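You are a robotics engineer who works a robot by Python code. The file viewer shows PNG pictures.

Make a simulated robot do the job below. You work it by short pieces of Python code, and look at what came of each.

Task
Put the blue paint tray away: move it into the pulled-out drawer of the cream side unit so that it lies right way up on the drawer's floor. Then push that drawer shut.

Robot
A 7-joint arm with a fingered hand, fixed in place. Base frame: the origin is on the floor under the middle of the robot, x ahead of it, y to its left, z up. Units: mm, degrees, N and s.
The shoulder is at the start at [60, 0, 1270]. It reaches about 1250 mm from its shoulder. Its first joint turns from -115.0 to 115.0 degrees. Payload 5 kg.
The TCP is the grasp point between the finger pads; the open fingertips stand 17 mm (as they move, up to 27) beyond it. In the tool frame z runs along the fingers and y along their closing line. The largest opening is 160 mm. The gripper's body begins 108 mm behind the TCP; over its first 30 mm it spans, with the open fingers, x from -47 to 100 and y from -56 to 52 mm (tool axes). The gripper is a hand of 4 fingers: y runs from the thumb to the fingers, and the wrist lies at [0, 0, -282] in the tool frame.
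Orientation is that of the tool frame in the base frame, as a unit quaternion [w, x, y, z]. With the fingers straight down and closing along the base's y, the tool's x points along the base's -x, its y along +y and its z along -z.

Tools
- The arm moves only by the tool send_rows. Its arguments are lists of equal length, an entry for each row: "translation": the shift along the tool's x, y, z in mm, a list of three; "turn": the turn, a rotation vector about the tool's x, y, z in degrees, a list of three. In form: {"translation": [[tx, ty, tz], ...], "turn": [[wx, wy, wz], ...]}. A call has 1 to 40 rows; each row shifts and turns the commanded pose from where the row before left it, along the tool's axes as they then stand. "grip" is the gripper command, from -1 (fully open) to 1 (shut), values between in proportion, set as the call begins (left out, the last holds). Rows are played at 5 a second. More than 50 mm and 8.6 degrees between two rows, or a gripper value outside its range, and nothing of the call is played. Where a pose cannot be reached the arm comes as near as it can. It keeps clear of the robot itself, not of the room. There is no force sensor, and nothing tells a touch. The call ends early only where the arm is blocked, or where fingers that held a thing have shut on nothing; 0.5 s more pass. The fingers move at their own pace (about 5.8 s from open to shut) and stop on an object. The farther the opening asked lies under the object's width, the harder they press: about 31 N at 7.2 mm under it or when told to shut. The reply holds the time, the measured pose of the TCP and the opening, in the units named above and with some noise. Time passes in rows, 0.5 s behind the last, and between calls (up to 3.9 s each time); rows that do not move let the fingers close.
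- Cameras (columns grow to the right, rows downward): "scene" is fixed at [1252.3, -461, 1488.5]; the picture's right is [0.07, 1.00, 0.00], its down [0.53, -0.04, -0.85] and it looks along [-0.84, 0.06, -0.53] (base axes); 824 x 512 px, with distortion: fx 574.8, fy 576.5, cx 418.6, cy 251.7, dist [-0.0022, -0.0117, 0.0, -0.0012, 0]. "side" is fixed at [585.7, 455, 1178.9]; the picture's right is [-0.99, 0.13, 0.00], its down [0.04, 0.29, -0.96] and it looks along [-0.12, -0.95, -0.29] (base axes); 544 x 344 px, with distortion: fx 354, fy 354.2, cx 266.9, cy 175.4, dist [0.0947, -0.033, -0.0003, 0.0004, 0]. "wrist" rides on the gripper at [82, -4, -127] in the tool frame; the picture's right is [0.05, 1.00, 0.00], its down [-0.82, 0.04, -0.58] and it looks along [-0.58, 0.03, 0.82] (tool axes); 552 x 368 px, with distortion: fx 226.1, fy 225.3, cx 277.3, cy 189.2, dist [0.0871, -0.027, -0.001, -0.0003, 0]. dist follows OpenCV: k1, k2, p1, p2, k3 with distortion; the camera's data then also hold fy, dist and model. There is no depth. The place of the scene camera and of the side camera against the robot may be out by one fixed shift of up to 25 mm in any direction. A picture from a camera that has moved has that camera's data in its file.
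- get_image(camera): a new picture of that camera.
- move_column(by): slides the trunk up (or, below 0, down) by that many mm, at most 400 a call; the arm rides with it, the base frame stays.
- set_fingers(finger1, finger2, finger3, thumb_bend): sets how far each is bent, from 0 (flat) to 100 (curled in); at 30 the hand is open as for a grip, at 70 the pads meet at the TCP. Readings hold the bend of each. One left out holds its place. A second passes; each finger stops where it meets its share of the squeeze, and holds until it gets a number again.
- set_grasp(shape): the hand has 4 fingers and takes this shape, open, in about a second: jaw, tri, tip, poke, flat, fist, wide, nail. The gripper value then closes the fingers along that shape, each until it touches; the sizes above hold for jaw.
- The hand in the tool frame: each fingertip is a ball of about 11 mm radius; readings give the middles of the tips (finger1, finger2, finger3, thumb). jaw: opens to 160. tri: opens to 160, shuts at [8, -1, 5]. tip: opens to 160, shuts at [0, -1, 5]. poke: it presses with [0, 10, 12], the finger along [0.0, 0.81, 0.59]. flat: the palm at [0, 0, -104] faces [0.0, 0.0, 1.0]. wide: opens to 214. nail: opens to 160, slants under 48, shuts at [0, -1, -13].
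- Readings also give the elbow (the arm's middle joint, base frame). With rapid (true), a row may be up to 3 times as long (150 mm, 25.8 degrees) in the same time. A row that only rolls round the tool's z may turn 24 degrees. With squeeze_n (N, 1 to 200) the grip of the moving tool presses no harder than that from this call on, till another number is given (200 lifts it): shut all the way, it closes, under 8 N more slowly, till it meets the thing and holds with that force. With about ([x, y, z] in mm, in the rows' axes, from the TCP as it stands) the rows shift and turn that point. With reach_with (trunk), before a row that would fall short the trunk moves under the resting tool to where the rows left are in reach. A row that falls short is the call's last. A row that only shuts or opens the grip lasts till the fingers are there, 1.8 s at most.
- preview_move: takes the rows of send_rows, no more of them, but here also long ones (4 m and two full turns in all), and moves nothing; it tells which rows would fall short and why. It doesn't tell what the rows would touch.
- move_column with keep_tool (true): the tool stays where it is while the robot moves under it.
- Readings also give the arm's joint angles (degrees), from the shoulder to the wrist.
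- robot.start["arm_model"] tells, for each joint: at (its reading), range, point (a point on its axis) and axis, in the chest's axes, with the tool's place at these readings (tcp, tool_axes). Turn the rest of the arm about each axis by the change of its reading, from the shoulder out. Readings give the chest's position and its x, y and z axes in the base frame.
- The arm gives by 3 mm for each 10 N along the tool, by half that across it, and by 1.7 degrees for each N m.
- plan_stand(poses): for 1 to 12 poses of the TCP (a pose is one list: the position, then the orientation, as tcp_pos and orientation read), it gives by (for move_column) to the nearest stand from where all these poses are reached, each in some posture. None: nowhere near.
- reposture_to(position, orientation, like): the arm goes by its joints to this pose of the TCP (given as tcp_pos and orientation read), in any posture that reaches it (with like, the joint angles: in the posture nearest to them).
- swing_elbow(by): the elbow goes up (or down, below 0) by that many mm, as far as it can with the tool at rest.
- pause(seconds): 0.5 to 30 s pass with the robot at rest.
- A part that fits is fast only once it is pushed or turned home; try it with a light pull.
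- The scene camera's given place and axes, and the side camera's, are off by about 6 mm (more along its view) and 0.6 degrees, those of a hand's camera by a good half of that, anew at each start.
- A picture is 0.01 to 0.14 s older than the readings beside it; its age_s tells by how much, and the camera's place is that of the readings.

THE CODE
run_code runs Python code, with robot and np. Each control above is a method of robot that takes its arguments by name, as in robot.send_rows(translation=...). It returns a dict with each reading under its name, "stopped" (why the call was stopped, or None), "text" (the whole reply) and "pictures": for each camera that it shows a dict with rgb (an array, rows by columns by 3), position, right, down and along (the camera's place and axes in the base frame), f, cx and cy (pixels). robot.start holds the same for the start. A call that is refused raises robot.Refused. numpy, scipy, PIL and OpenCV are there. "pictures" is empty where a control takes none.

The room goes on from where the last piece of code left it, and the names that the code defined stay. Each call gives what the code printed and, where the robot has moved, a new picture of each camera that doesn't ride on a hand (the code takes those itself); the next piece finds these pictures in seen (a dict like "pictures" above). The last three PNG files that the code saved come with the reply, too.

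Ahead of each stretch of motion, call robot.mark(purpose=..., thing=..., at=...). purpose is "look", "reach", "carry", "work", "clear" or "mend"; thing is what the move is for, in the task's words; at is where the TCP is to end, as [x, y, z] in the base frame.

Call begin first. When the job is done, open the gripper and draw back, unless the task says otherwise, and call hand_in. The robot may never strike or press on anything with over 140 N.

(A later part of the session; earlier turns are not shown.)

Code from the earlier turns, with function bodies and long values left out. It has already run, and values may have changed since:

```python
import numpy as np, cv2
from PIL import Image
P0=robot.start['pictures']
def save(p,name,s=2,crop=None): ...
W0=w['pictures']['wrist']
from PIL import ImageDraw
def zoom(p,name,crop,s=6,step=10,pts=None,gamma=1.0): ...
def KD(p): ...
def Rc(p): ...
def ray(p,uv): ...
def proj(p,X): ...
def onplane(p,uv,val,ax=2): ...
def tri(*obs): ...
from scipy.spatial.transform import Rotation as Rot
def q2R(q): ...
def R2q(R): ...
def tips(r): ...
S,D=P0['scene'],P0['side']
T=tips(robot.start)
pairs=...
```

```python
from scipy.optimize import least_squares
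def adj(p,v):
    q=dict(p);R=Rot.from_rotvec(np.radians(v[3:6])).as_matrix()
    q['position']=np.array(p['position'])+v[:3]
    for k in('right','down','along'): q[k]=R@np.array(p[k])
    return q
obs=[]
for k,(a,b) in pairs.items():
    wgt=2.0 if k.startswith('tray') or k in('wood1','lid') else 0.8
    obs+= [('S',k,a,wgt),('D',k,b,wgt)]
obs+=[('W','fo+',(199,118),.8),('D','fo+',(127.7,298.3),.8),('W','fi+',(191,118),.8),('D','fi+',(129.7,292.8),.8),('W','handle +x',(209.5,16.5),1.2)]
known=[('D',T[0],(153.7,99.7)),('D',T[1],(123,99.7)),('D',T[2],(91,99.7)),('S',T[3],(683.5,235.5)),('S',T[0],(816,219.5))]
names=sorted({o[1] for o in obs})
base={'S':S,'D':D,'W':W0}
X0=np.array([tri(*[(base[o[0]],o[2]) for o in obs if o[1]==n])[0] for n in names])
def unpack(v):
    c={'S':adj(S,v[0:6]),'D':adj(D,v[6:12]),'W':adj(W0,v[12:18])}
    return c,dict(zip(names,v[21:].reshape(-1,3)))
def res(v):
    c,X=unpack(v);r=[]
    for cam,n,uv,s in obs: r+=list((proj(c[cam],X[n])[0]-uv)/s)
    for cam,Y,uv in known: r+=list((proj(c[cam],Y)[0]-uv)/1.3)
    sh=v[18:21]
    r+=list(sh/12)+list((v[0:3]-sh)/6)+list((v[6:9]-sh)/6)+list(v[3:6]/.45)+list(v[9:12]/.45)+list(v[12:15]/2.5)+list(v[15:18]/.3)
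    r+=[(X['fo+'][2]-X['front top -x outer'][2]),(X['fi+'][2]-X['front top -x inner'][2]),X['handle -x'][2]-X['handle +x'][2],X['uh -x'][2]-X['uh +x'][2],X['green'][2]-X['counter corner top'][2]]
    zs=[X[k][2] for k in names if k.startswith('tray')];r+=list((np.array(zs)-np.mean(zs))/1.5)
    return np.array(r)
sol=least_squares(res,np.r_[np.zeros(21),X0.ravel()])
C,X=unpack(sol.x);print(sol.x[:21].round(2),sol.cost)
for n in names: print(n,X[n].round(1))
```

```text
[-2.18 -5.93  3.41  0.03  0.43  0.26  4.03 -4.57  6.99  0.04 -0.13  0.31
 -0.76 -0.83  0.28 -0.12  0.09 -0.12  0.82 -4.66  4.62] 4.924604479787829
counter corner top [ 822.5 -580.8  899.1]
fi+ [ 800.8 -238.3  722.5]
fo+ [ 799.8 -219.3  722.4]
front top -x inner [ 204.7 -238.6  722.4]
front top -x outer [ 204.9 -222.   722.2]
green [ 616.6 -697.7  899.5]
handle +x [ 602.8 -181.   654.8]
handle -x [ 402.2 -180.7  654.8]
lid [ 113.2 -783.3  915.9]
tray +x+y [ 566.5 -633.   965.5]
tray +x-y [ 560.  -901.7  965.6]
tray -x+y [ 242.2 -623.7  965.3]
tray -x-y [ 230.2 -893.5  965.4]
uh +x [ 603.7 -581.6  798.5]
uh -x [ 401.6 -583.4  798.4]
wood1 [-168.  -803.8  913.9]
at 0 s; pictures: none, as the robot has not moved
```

```python
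Sc,Dc=C['S'],C['D']
vS,vD,vW=sol.x[0:6],sol.x[6:12],sol.x[12:18]
def ortho(p,z,xr,yr,name,s=3,gamma=1):
    xs=np.arange(xr[0],xr[1],1/s);ys=np.arange(yr[1],yr[0],-1/s)
    G=np.stack(list(np.meshgrid(xs,ys))+[np.full((len(ys),len(xs)),z)],-1).reshape(-1,3)
    K,Dd=KD(p);c=(G-np.array(p['position']))@Rc(p).T
    x=c[:,0]/c[:,2];y=c[:,1]/c[:,2];r2=x*x+y*y;k=1+Dd[0]*r2+Dd[1]*r2*r2
    u=(x*k+2*Dd[2]*x*y+Dd[3]*(r2+2*x*x))*K[0,0]+K[0,2];v=(y*k+Dd[2]*(r2+2*y*y)+2*Dd[3]*x*y)*K[1,1]+K[1,2]
    im=cv2.remap(np.asarray(p['rgb'],np.uint8),u.reshape(len(ys),-1).astype('f4'),v.reshape(len(ys),-1).astype('f4'),cv2.INTER_CUBIC)
    im=(255*(im/255.)**gamma).astype(np.uint8)
    I=Image.fromarray(im);d=ImageDraw.Draw(I)
    for x in range(int(np.ceil(xr[0]/20))*20,xr[1],20):
        d.text(((x-xr[0])*s-8,2),str(x),fill=(255,255,0))
        for y in range(int(np.ceil(yr[0]/20))*20,yr[1],20):
            a,b=(x-xr[0])*s,(yr[1]-y)*s;d.ellipse([a-1,b-1,a+1,b+1],fill=(255,0,0))
    for y in range(int(np.ceil(yr[0]/20))*20,yr[1],20): d.text((2,(yr[1]-y)*s-5),str(y),fill=(255,255,0))
    I.save(name)
ortho(Sc,965,(190,610),(-940,-580),'a.png',3.5)
for k,uv in {'bot +x-y':(117,345.5),'bot+x mid':(200,345),'bot+x+y':(270,343)}.items(): print(k,onplane(Sc,uv,900).round(1))
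for k,uv in {'well -x-y':(182,241),'well -x+y':(296,239.7),'well -y':(162,268)}.items(): print(k,onplane(Sc,uv,902).round(1))
for k,uv in {'bot +x':(236.5,158.3),'bot -x':(330,156.7)}.items(): print(k,onplane(Dc,uv,900).round(1))
print('ramp low',tri((Sc,(148.5,268.5)),(Dc,(281.5,135.2))))
print('ramp hi',onplane(Dc,(234.5,129),-897,1))
for uv in [(298.5,494),(326.5,290),(339,195),(349,97)]: print('counter edge',onplane(Sc,uv,900).round(1))
# drawer side wall top (-x) : intersect lines
for z in (690,695,700,705):
    print(z,[onplane(Sc,uv,z).round(0) for uv in [(330,322.3),(487.5,316.3)]],[onplane(Dc,uv,z).round(0) for uv in [(331,220),(370.5,274.5),(174,228),(156,290.5)]],[onplane(C['W'],uv,z).round(0) for uv in [(35,84),(185,95.5)]])
for z in (605,615,625,635):
    print(z,[onplane(Sc,uv,z).round(0) for uv in [(332,350),(485.5,344),(527,511)]],[onplane(Dc,uv,z).round(0) for uv in [(319.5,224.5),(350,275),(181,231.5),(166,289)]],[onplane(C['W'],uv,z).round(0) for uv in [(20,75.5),(185,87.5)]])
print('upper drawer face',onplane(Dc,(161,217.3),800,0),onplane(Dc,(342.7,208),204,0),tri((Dc,(161,217.3)),(C['W'],(19,106))))
```

```text
bot +x-y [ 545.4 -890.5  900. ]
bot+x mid [ 551.9 -762.7  900. ]
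bot+x+y [ 553.8 -655.4  900. ]
well -x-y [ 234.8 -879.   902. ]
well -x+y [ 243.6 -652.   902. ]
well -y [ 332. -888.  902.]
bot +x [ 554.7 -668.6  900. ]
bot -x [ 248.9 -649.7  900. ]
ramp low (array([ 371.6, -893.2,  928.4]), [0.9, 0.9])
ramp hi [ 551.8767738  -897.          956.59166578]
counter edge [ 823.3 -580.6  900. ]
counter edge [ 417.9 -578.4  900. ]
counter edge [  42.4 -577.5  900. ]
counter edge [-712.1 -585.6  900. ]
690 [array([ 245., -601.,  690.]), array([ 246., -251.,  690.])] [array([ 246., -613.,  690.]), array([ 244., -289.,  690.]), array([ 761., -617.,  690.]), array([ 759., -287.,  690.])] [array([ 758., -590.,  690.]), array([ 758., -254.,  690.])]
695 [array([ 252., -600.,  695.]), array([ 252., -252.,  695.])] [array([ 249., -603.,  695.]), array([ 247., -281.,  695.]), array([ 759., -606.,  695.]), array([ 757., -280.,  695.])] [array([ 757., -586.,  695.]), array([ 757., -252.,  695.])]
700 [array([ 258., -599.,  700.]), array([ 258., -254.,  700.])] [array([ 253., -592.,  700.]), array([ 251., -274.,  700.]), array([ 758., -596.,  700.]), array([ 755., -273.,  700.])] [array([ 756., -581.,  700.]), array([ 755., -250.,  700.])]
705 [array([ 264., -599.,  705.]), array([ 265., -255.,  705.])] [array([ 256., -581.,  705.]), array([ 254., -266.,  705.]), array([ 756., -585.,  705.]), array([ 753., -265.,  705.])] [array([ 754., -576.,  705.]), array([ 754., -249.,  705.])]
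605 [array([ 240., -604.,  605.]), array([ 241., -249.,  605.]), array([ 668., -247.,  605.])] [array([ 242., -761.,  605.]), array([ 244., -419.,  605.]), array([ 761., -767.,  605.]), array([ 762., -417.,  605.])] [array([ 761., -697.,  605.]), array([ 759., -281.,  605.])]
615 [array([ 251., -602.,  615.]), array([ 252., -252.,  615.]), array([ 674., -249.,  615.])] [array([ 248., -740.,  615.]), array([ 250., -404.,  615.]), array([ 758., -746.,  615.]), array([ 759., -402.,  615.])] [array([ 759., -687.,  615.]), array([ 756., -278.,  615.])]
625 [array([ 263., -601.,  625.]), array([ 264., -254.,  625.]), array([ 681., -252.,  625.])] [array([ 254., -719.,  625.]), array([ 256., -389.,  625.]), array([ 755., -725.,  625.]), array([ 756., -387.,  625.])] [array([ 757., -677.,  625.]), array([ 754., -274.,  625.])]
635 [array([ 274., -599.,  635.]), array([ 275., -257.,  635.]), array([ 687., -254.,  635.])] [array([ 260., -698.,  635.]), array([ 262., -374.,  635.]), array([ 752., -704.,  635.]), array([ 753., -372.,  635.])] [array([ 754., -667.,  635.]), array([ 752., -271.,  635.])]
upper drawer face [ 800.         -629.35728927  724.07531293] [ 204.         -623.91067047  727.02057099] (array([ 797.2, -612. ,  731.6]), [0.6, 0.6])
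at 0 s; pictures: a.png
```

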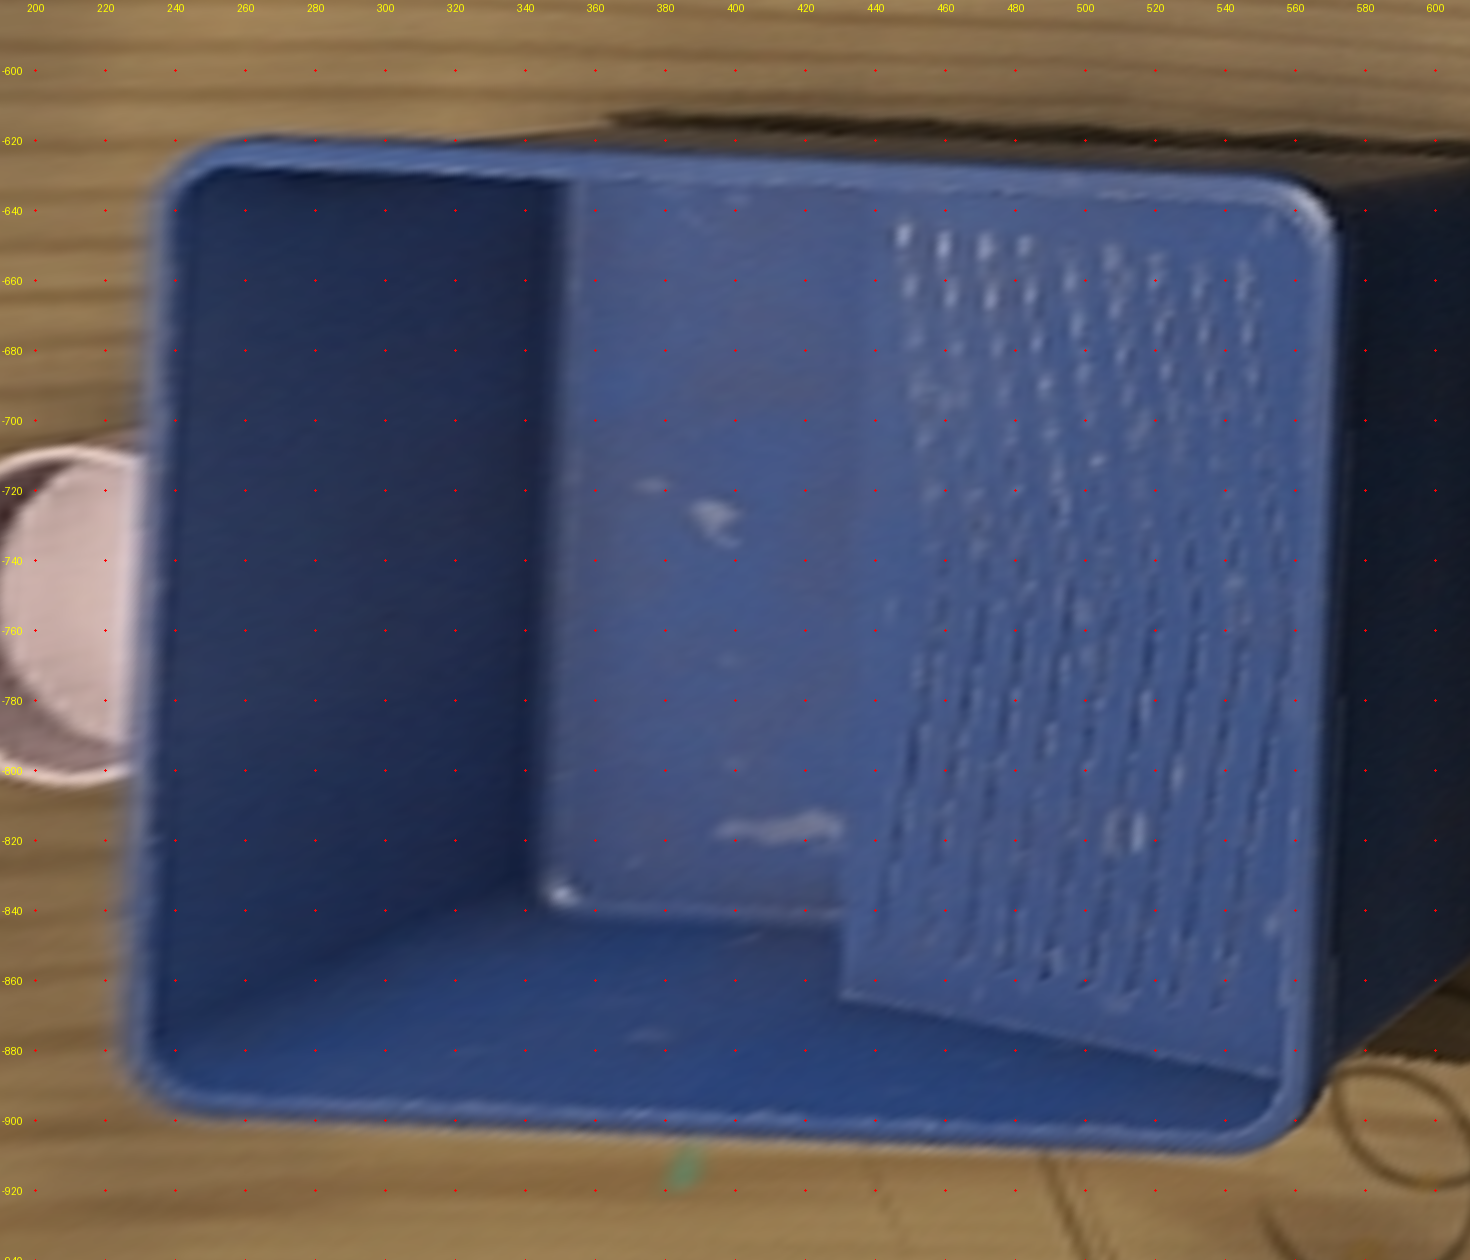

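```python
R0=q2R(robot.start['orientation']);p0=np.array(robot.start['tcp_pos'])
for k,uv,x in [('pip',(725.5,193.5),704),('dip',(700,223),703),('tip',(683.5,235.5),690),('prox',(757,147),696)]:
    print(k,((onplane(Sc,uv,x,0)-p0)@R0).round(1))
print('bench leg',onplane(C['W'],(322,110),0).round(0),'bin',onplane(C['W'],(265,170),0).round(0))
Rdown=np.diag([-1.,1,-1])
def Rt(tilt,yaw=0): # fingers down, leaning so they point toward -y
    return Rot.from_euler('z',yaw,degrees=True).as_matrix()@Rot.from_euler('x',-tilt,degrees=True).as_matrix()@Rdown
print(Rt(20)[:,2])
cmd=[p0.copy(),R0.copy()]
from scipy.spatial.transform import Slerp
from scipy.ndimage import gaussian_filter1d
def plan(wps,v=40,w=6,start=None,blend=0,ease=True):
    st=start or cmd
    ps=[np.array(st[0],float)]+[np.array(a,float) for a,b in wps];Rs=Rot.from_matrix([st[1]]+[b for a,b in wps])
    L=[max(np.linalg.norm(ps[i+1]-ps[i])/v,np.degrees((Rs[i].inv()*Rs[i+1]).magnitude())/w,1e-3) for i in range(len(ps)-1)]
    s=np.r_[0,np.cumsum(L)];tot=s[-1]
    n=max(1,int(np.ceil(tot)))
    while True:
        sp=np.minimum(1,np.minimum(np.arange(1,n+1),np.arange(n,0,-1))/3.) if ease else np.ones(n)
        if sp.sum()>=tot: break
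        n+=1
    ts=np.clip(np.cumsum(sp)/sp.sum()*tot,0,tot)
    fine=np.linspace(0,tot,600);Pf=np.stack([np.interp(fine,s,[p[k] for p in ps]) for k in range(3)],1)
    if blend:
        ext=np.r_[2*Pf[0]-Pf[:0:-1],Pf,2*Pf[-1]-Pf[-2::-1]]
        Pf=gaussian_filter1d(ext,blend/v/tot*600,axis=0)[599:1199]
    P=np.stack([np.interp(ts,fine,Pf[:,k]) for k in range(3)],1);P[-1]=ps[-1]
    RR=Slerp(s,Rs)(ts).as_matrix()
    return list(zip(P,RR))
def rows(poses,start=None):
    p,R=start or cmd;tr=[];tu=[]
    for a,b in poses:
        tr.append([float(x) for x in R.T@(a-p)]);tu.append([float(x) for x in np.degrees(Rot.from_matrix(R.T@b).as_rotvec())]);p,R=a,b
    return dict(translation=tr,turn=tu)
def go(poses,**kw):
    global last
    r=robot.send_rows(**rows(poses),**kw);last=r
    cmd[0],cmd[1]=np.array(poses[-1][0]),np.array(poses[-1][1])
    print(r['text']);print('stopped',r['stopped'],'err',(np.array(r['tcp_pos'])-cmd[0]).round(1),np.degrees(Rot.from_matrix(q2R(r['orientation'])@cmd[1].T).as_rotvec()).round(2))
    return r
pre=((358,-600,1030),Rt(20,-2.2))
print(robot.preview_move(**rows(plan([pre])))['text'])
seq=[pre,((358,-632,930),Rt(25,-2.2)),((358,-620,1000),Rt(25,-2.2)),((460,-285,990),Rt(25)),((460,-285,760),Rt(25)),((460,-380,645),Rt(25)),((470,-330,800),Rt(30)),((500,-130,780),Rt(50)),((500,-130,660),Rt(55)),((500,-560,660),Rt(55))]
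print(robot.preview_move(**rows([(np.array(a,float),b) for a,b in seq]))['text'])
```

```text
pip [-13.8 -66.5 -55.6]
dip [-12.9 -85.2 -18.8]
tip [  0.1 -92.5   4.9]
prox [  -5.8  -41.9 -105.8]
bench leg [964. 226.   0.] bin [1362.  -81.    0.]
[ 0.         -0.34202014 -0.93969262]
every row is in reach
fingertips at the last pose, as now bent (base frame): [[333.0, -518.0, 993.0], [363.0, -519.0, 993.0], [392.0, -520.0, 993.0], [356.0, -689.0, 1058.0]]
every row is in reach
fingertips at the last pose, as now bent (base frame): [[471.0, -515.0, 582.0], [501.0, -515.0, 582.0], [531.0, -515.0, 582.0], [501.0, -617.0, 733.0]]
at 0 s; pictures: scene, side
```

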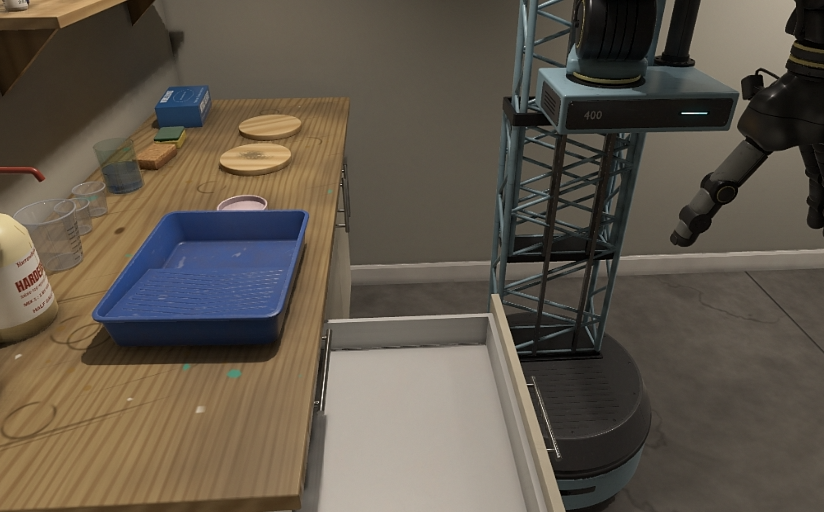

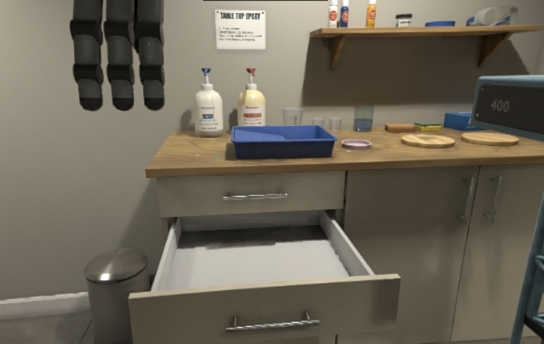

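```python
pre=((360,-615,1025),Rt(15,-2.2))
robot.mark(purpose='reach',thing='blue paint tray',at=[360,-615,1025])
r=go(plan([pre]),grip=0.4)
W1=robot.get_image(camera='wrist')['pictures']['wrist'];r1=r
S1=robot.get_image(camera='scene')['pictures']['scene'];D1=robot.get_image(camera='side')['pictures']['side']
zoom(W1,'a.png',(0,0,552,368),3,step=20)
zoom(S1,'b.png',(220,80,420,300),6,gamma=.6,pts=proj(adj(S1,vS),tips(r)))
zoom(D1,'c.png',(230,40,350,170),9,gamma=.6,pts=proj(adj(D1,vD),tips(r)))
```

```text
t: 4.5
tcp_pos: [361.0, -615.7, 1023.8]
orientation: [-0.004, 0.019, 0.992, -0.128]
gripper_width: 48.1
shape: jaw
bend: [58.0, 58.0, 58.0, 58.0]
fingertips: [[29.3, 34.3, 5.6], [0.6, 34.5, 5.6], [-29.9, 34.4, 6.0], [-0.1, -35.8, 4.1]]
joint angles: [58.7, 35.6, -2.6, 109.6, -16.2, 23.2, -134.3]
elbow: [225.5, -281.8, 1651.7]
joints allow a turn about the tool's z of: [360.0, -80.0]
trunk travel left (down, up): [-625.0, 365.0]
chest position: [-0.3, 0.1, 1269.4]
chest axes: [[1.0, 0.0, -0.0001], [0.0, 1.0, 0.0001], [0.0001, -0.0001, 1.0]]
stopped None err [ 1.  -0.7 -1.2] [ 0.3   0.16 -0.02]
at 4 s; pictures: scene, side, a.png, b.png, c.png
```

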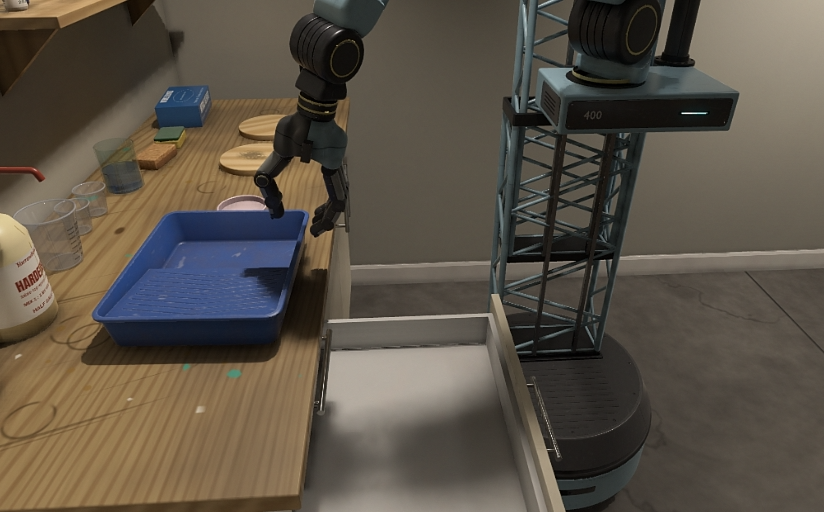

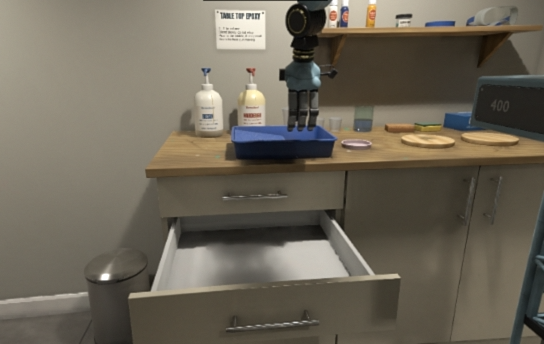

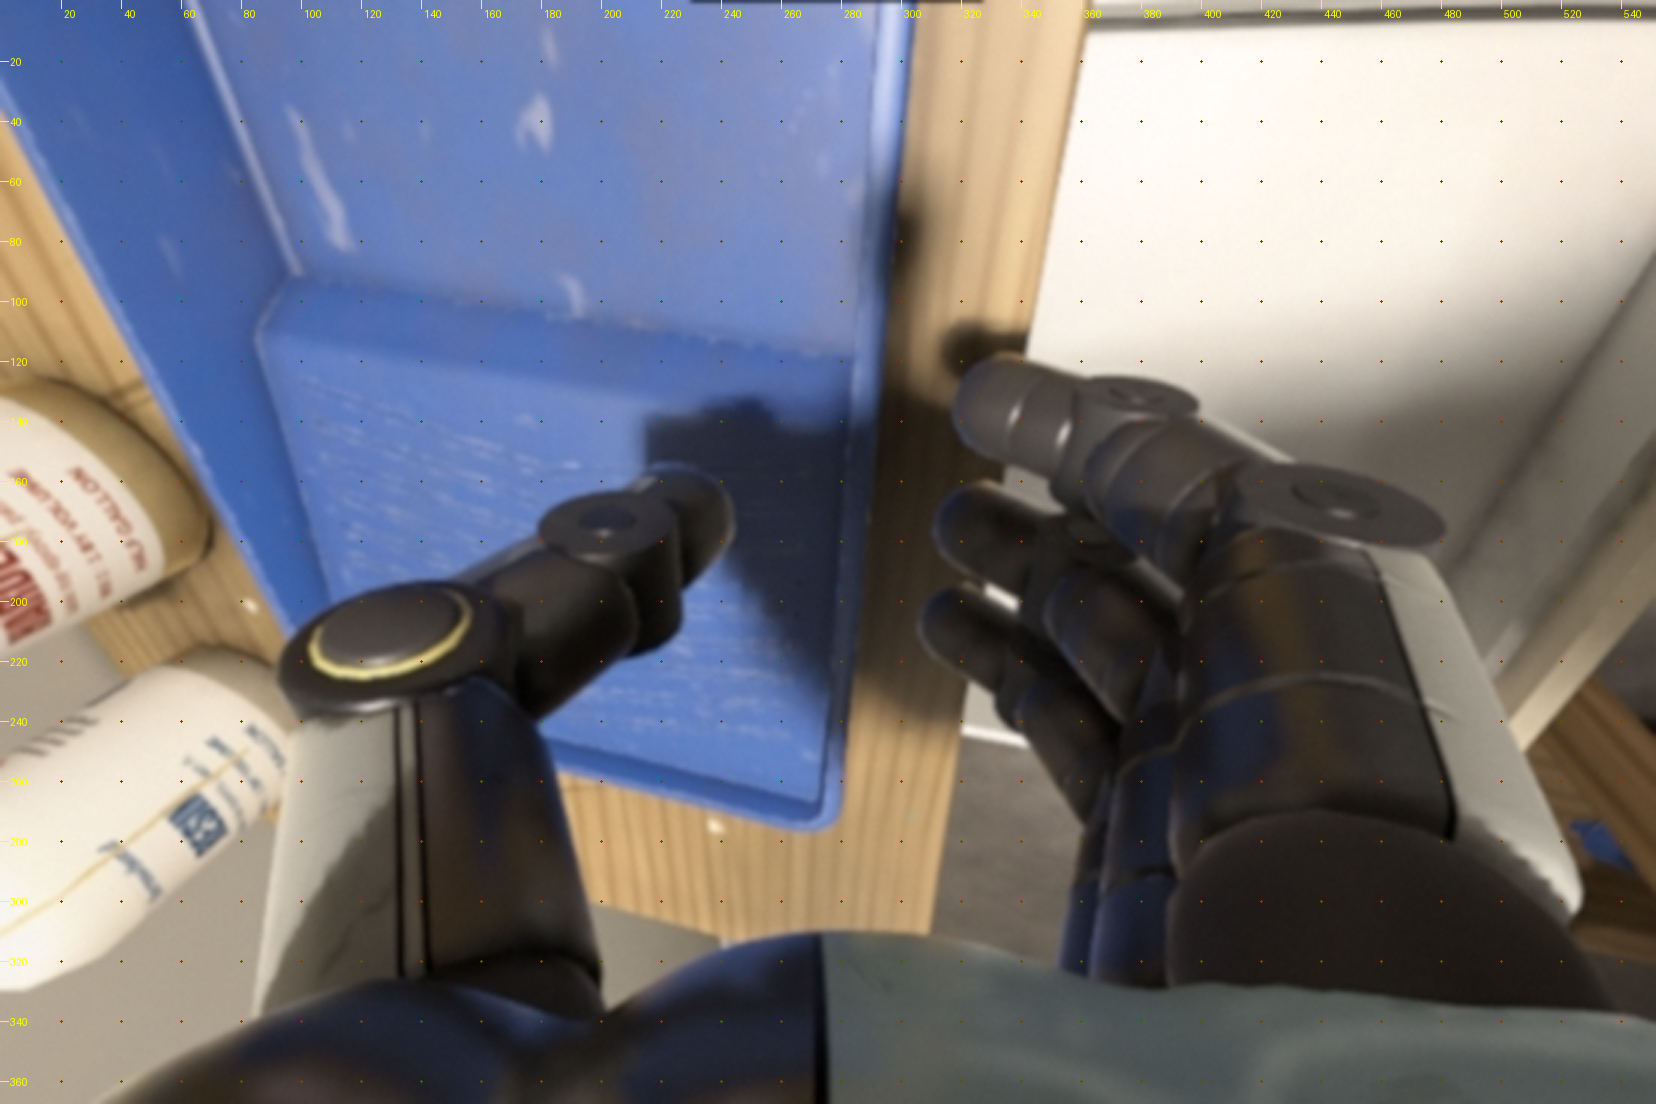

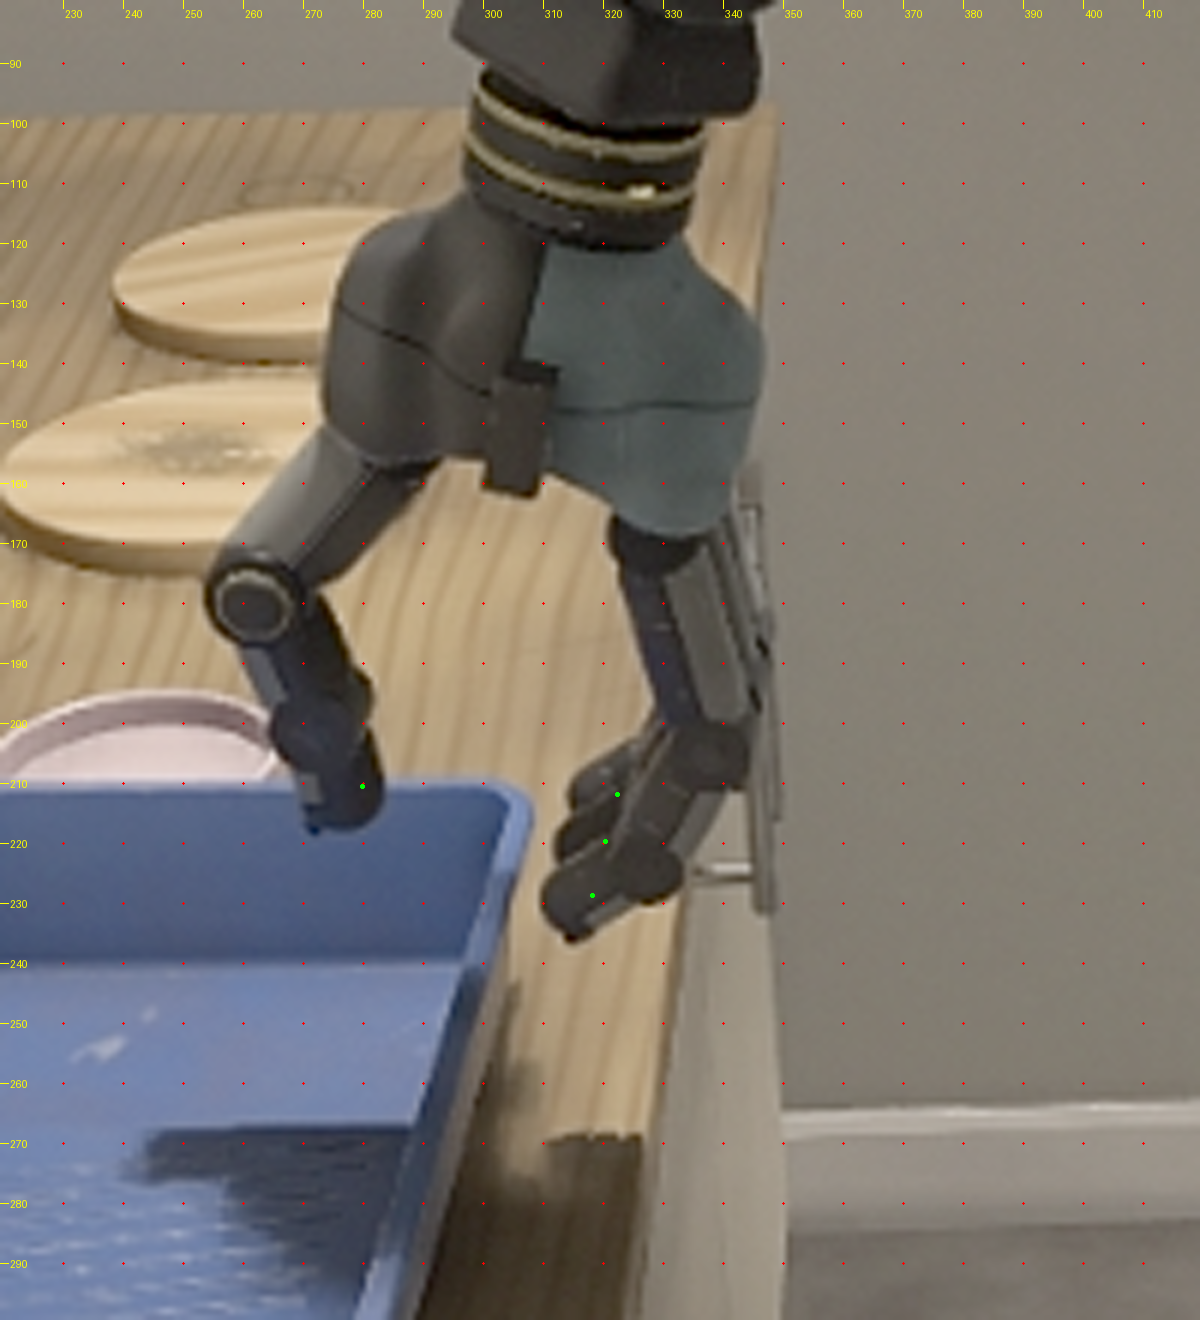

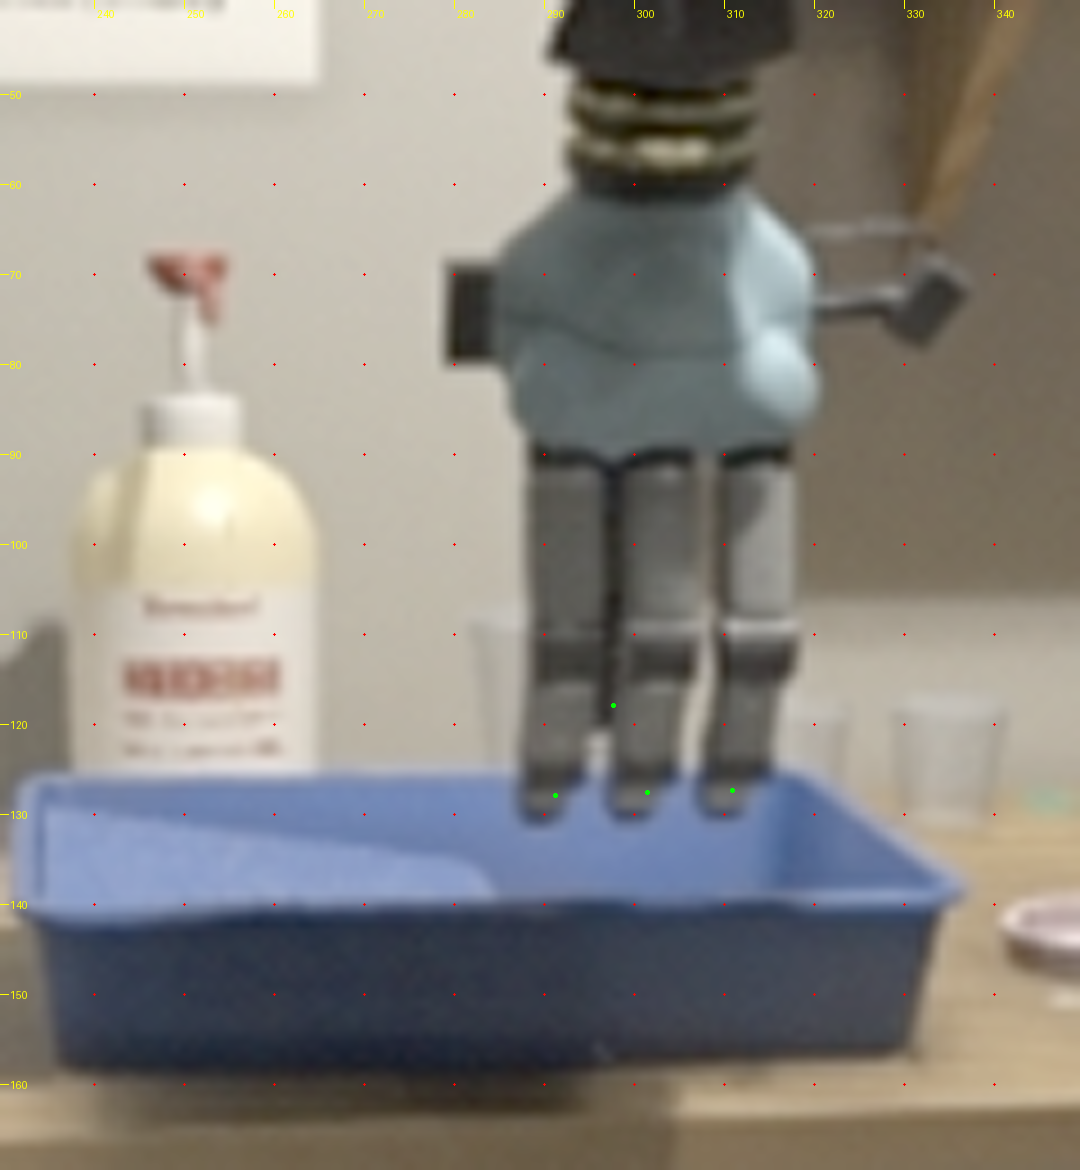

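```python
T1=tips(r1)
known+=[('S',T1[3],(276.5,211)),('S',T1[2],(315.5,229.3)),('S',T1[0],(319.8,212.3)),('D',T1[2],(289.5,127.7)),('D',T1[1],(299.6,127.3)),('D',T1[0],(309.3,127))]
known+=[('W1',T1[0],(334.5,135)),('W1',T1[1],(326,175)),('W1',T1[2],(319,208)),('W1',T1[3],(227,172))]
obs+=[('W1','blob',(178,41),1.5),('S','blob',(236.5,254.3),1),('W1','ramp',(85.5,111.5),1.5),('S','ramp',(148.5,268.5),1),('D','ramp',(281.5,135.2),1),
('W1','speck',(238,275),.8),('S','speck',(200,409.3),.8),('D','speck',(197,155),.8),('W1','gs',(303,271.5),1),('S','gs',(299.5,375.5),.8)]
R1=q2R(r1['orientation']);p1=np.array(r1['tcp_pos'])
def adjW(p,R,v): return adj(p,np.r_[R@v[:3],R@v[3:6]])
base['W1']=W1
names=sorted({o[1] for o in obs})
X0=np.array([tri(*[(base[o[0]],o[2]) for o in obs if o[1]==n])[0] for n in names])
def unpack(v):
    c={'S':adj(S,v[0:6]),'D':adj(D,v[6:12]),'W':adjW(W0,R0,v[12:18]),'W1':adjW(W1,R1,v[12:18])}
    return c,dict(zip(names,v[21:].reshape(-1,3)))
sol=least_squares(res,np.r_[np.zeros(21),X0.ravel()])
C,X=unpack(sol.x);print(sol.x[:21].round(2),sol.cost)
for n in names: print(n,X[n].round(1))
for cam,Y,uv in known: print(cam,(proj(C[cam],Y)[0]-uv).round(1),end=' ')
Sc,Dc,Wc=C['S'],C['D'],C['W1'];vS,vD,vW=sol.x[0:6],sol.x[6:12],sol.x[12:18]
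print()
for k,uv,x in [('pip',(261.5,180),375),('dip',(271,203),374),('tip',(276.5,211),360),('f3 pip',(337,206),403),('f3 dip',(327.5,225),402),('f3 tip',(315.5,229.3),392)]:
    print(k,((onplane(Sc,uv,x,0)-p1)@R1).round(1))
def wtool(uv,x):
    o,d=ray(Wc,uv);o=(o-p1)@R1;d=d@R1;return (o+d*(x-o[0])/d[0]).round(1)
print(wtool((129,210),14),wtool((202,173),13),wtool((445,165),42),wtool((378,131),41))
zc=X['green'][2]
ortho(Wc,zc+65,(230,600),(-720,-560),'a.png',4)
ortho(Sc,zc+65,(190,610),(-940,-580),'b.png',3.5)
print('step bottom',onplane(Wc,(282,119),zc+2),onplane(Wc,(100,92),zc+2),'step top',onplane(Wc,(280,141),zc+28),onplane(Wc,(200,132),zc+28))
print('near wall foot',onplane(Wc,(286,60),zc+2),'far foot',onplane(Wc,(98,88),zc+2),onplane(Wc,(68,8),zc+2))
```

```text
[-7.16 -6.62  1.47  0.09  0.4  -0.01  4.98 -2.55  7.45  0.09 -0.19  0.08
  0.87  1.02 -3.54  0.08  0.21  0.11 -0.97 -4.07  3.97] 8.820379309190038
blob [ 291.8 -753.8  903. ]
counter corner top [ 819.1 -578.4  899.1]
fi+ [ 799.9 -237.1  722.3]
fo+ [ 799.  -218.1  722.2]
front top -x inner [ 203.7 -234.1  722.2]
front top -x outer [ 203.9 -217.6  722. ]
green [ 613.5 -693.8  899.5]
gs [ 624.2 -598.6  899. ]
handle +x [ 601.4 -178.7  654.9]
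handle -x [ 401.1 -177.2  654.9]
lid [ 110.5 -777.2  915. ]
ramp [ 369.2 -886.7  926.9]
speck [ 680.7 -725.4  899.6]
tray +x+y [ 563.3 -629.4  964.8]
tray +x-y [ 555.8 -896.9  964.9]
tray -x+y [ 239.8 -618.6  964.6]
tray -x-y [ 227.1 -887.3  964.7]
uh +x [ 600.8 -578.1  798.4]
uh -x [ 399.2 -579.   798.3]
wood1 [-170.3 -796.3  912.8]
D [-0.3 -0.3] D [-0.4  0.3] D [ 0.2 -0.1] S [-0.1 -0.5] S [-0.6  0.4] S [ 0.5 -0.1] S [ 0.  -0.2] S [-0.1 -0.1] D [ 0.6 -0.2] D [ 0.6 -0.1] D [ 0.4 -0.1] W1 [0.  0.8] W1 [ 0.6 -0.3] W1 [ 0.6 -0.4] W1 [-0.8  0.3] 
pip [-15.7 -65.7 -55.3]
dip [-14.5 -45.8 -16.5]
tip [ -0.4 -36.6   4.4]
f3 pip [-39.1  61.4 -50.7]
f3 dip [-39.   52.6 -11.9]
f3 tip [-29.8  34.4   6.4]
[ 14.  -65.  -54.4] [ 13.  -44.  -19.5] [ 42.   61.4 -53.3] [ 41.   50.1 -15.8]
step bottom [ 359.60933685 -642.8884298   901.51112391] [ 350.85675892 -881.36255773  901.51112391] step top [ 374.9721791  -638.29341301  927.51112391] [ 375.8013439  -733.45585797  927.51112391]
near wall foot [ 303.04791011 -640.38101094  901.51112391] far foot [ 346.25253228 -881.82696629  901.51112391] [ 268.65210407 -877.22781225  901.51112391]
at 4 s; pictures: a.png, b.png
```

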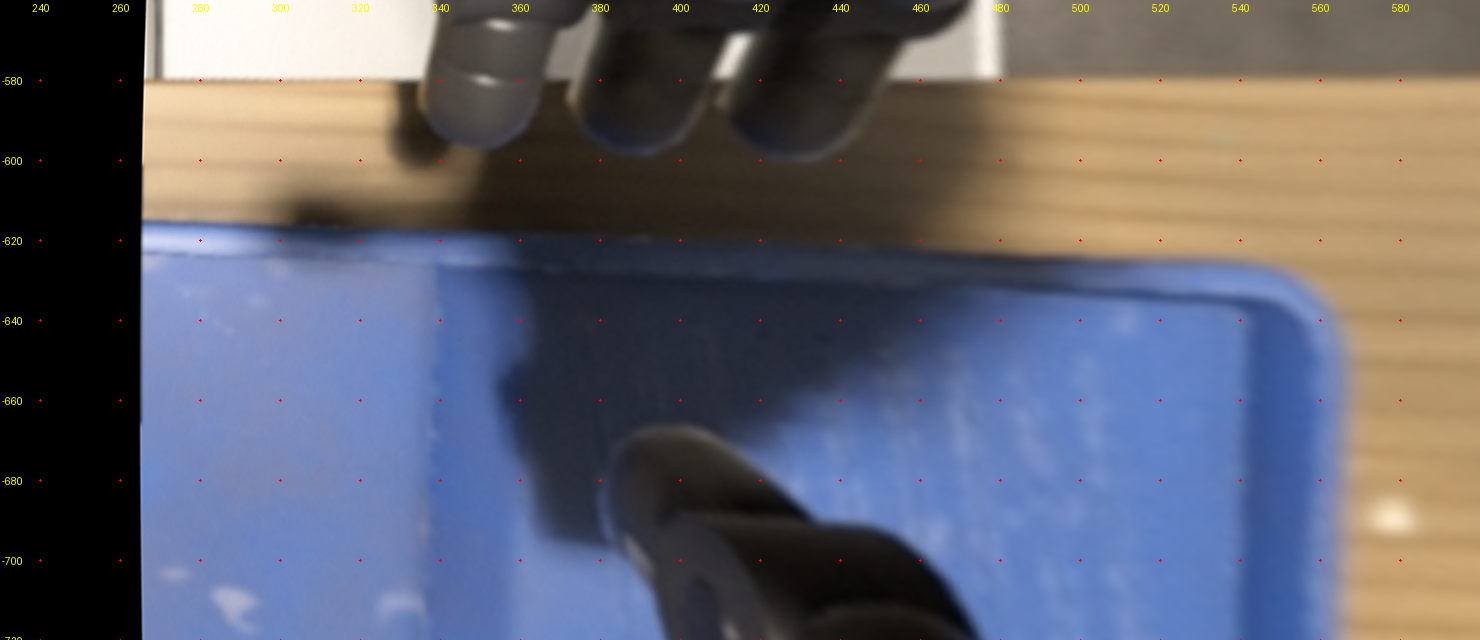

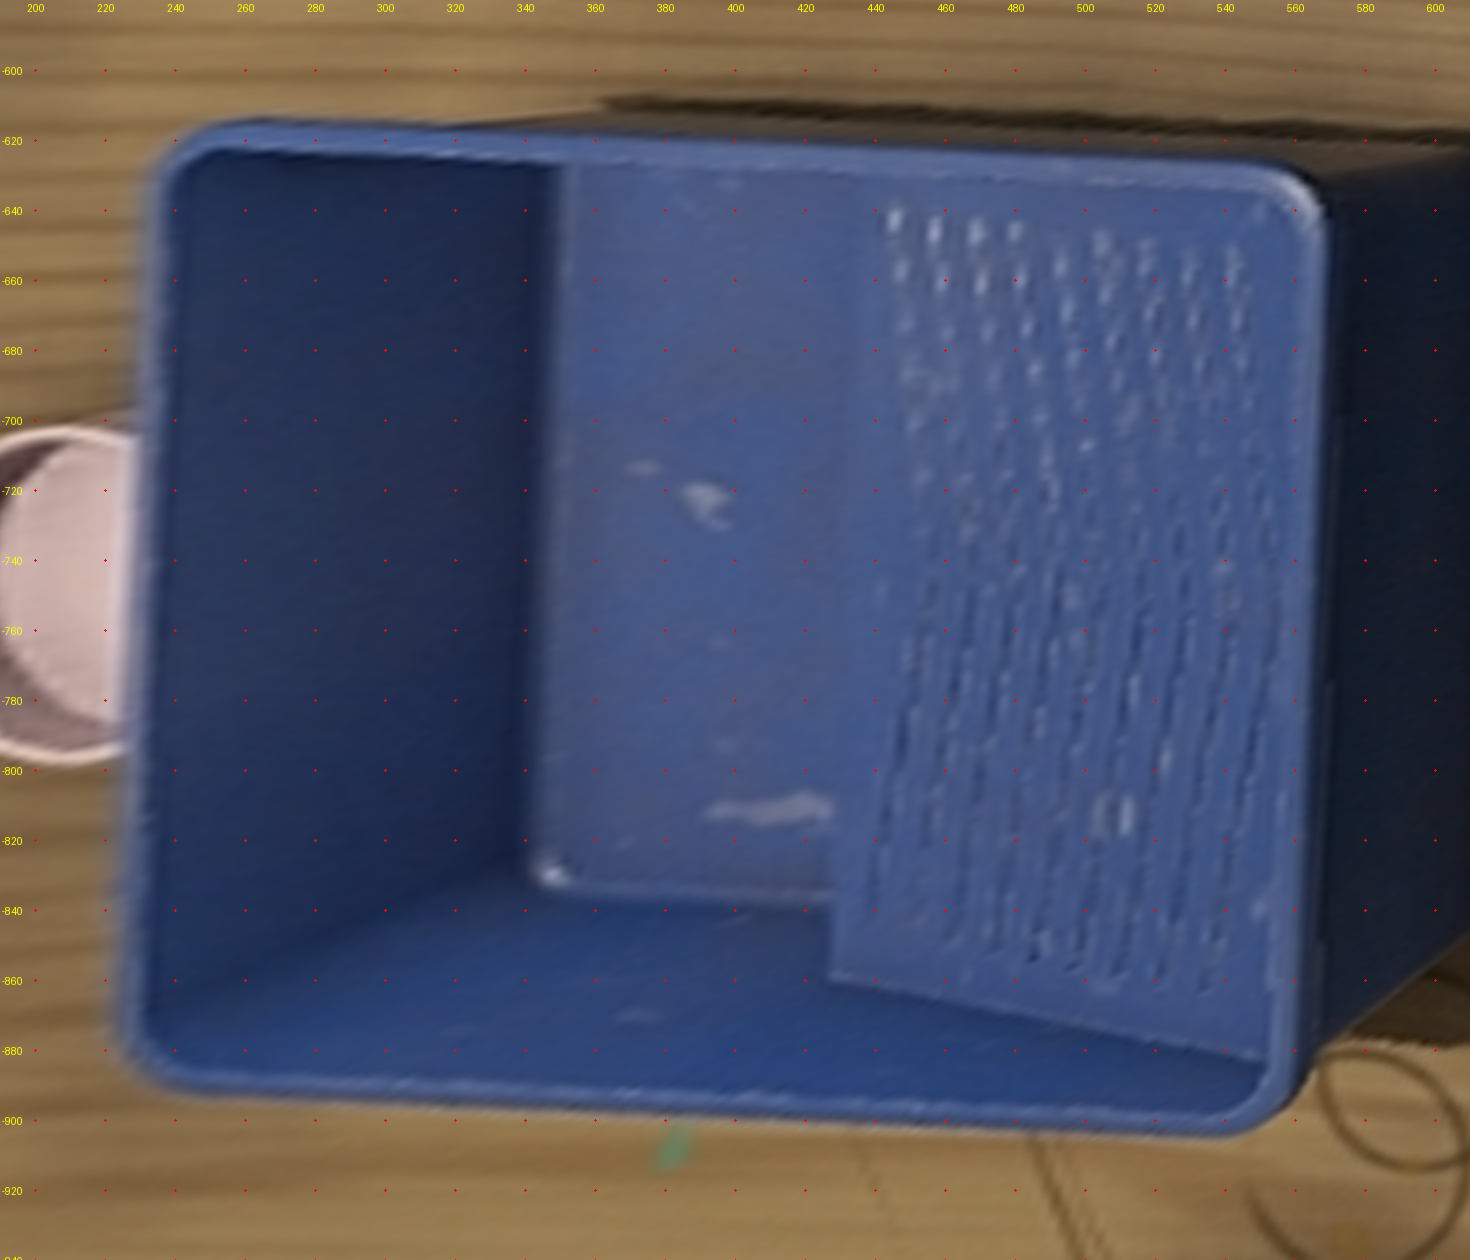

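```python
Rg=Rt(38,-2.2);pg=np.array([370,-629,936.5])
robot.mark(purpose='reach',thing='blue paint tray',at=pg.tolist())
path=plan([((368,-618,990),Rg),((370,-622,965),Rg),(pg,Rg)],v=16,w=7,blend=4)
print(len(path))
r=go(path,grip=0.62)
def snap():
    global Wn,Sn,Dn
    Wn=robot.get_image(camera='wrist')['pictures']['wrist'];Wn=adjW(Wn,q2R(last['orientation']),vW)
    Sn=adj(robot.get_image(camera='scene')['pictures']['scene'],vS);Dn=adj(robot.get_image(camera='side')['pictures']['side'],vD)
snap();print(tips(r).round(1))
zoom(Wn,'a.png',(0,0,552,368),2.5,step=20)
zoom(Sn,'b.png',(80,150,420,370),4.5,gamma=.7,step=20)
```

```text
9
t: 7.1
tcp_pos: [369.3, -628.2, 937.0]
orientation: [-0.008, 0.016, 0.945, -0.326]
gripper_width: 28.5
shape: jaw
bend: [62.0, 62.0, 62.0, 63.0]
fingertips: [[29.4, 25.5, 7.0], [0.2, 26.4, 6.7], [-30.3, 26.1, 6.7], [-0.4, -27.3, 3.7]]
joint angles: [21.6, 55.4, -40.9, 118.5, -15.7, -12.7, -112.0]
elbow: [446.9, -185.0, 1527.8]
joints allow a turn about the tool's z of: [360.0, -140.0]
trunk travel left (down, up): [-625.0, 365.0]
chest position: [-0.5, 0.2, 1269.4]
chest axes: [[1.0, 0.0001, 0.0001], [-0.0001, 1.0, 0.0], [-0.0001, 0.0, 1.0]]
stopped None err [-0.7  0.8  0.5] [-0.06  0.27  0.17]
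[[ 340.4 -611.4  915.9]
 [ 369.6 -611.5  915.4]
 [ 400.1 -612.9  915.5]
 [ 368.9 -652.   950.9]]
at 7 s; pictures: scene, side, a.png, b.png
```

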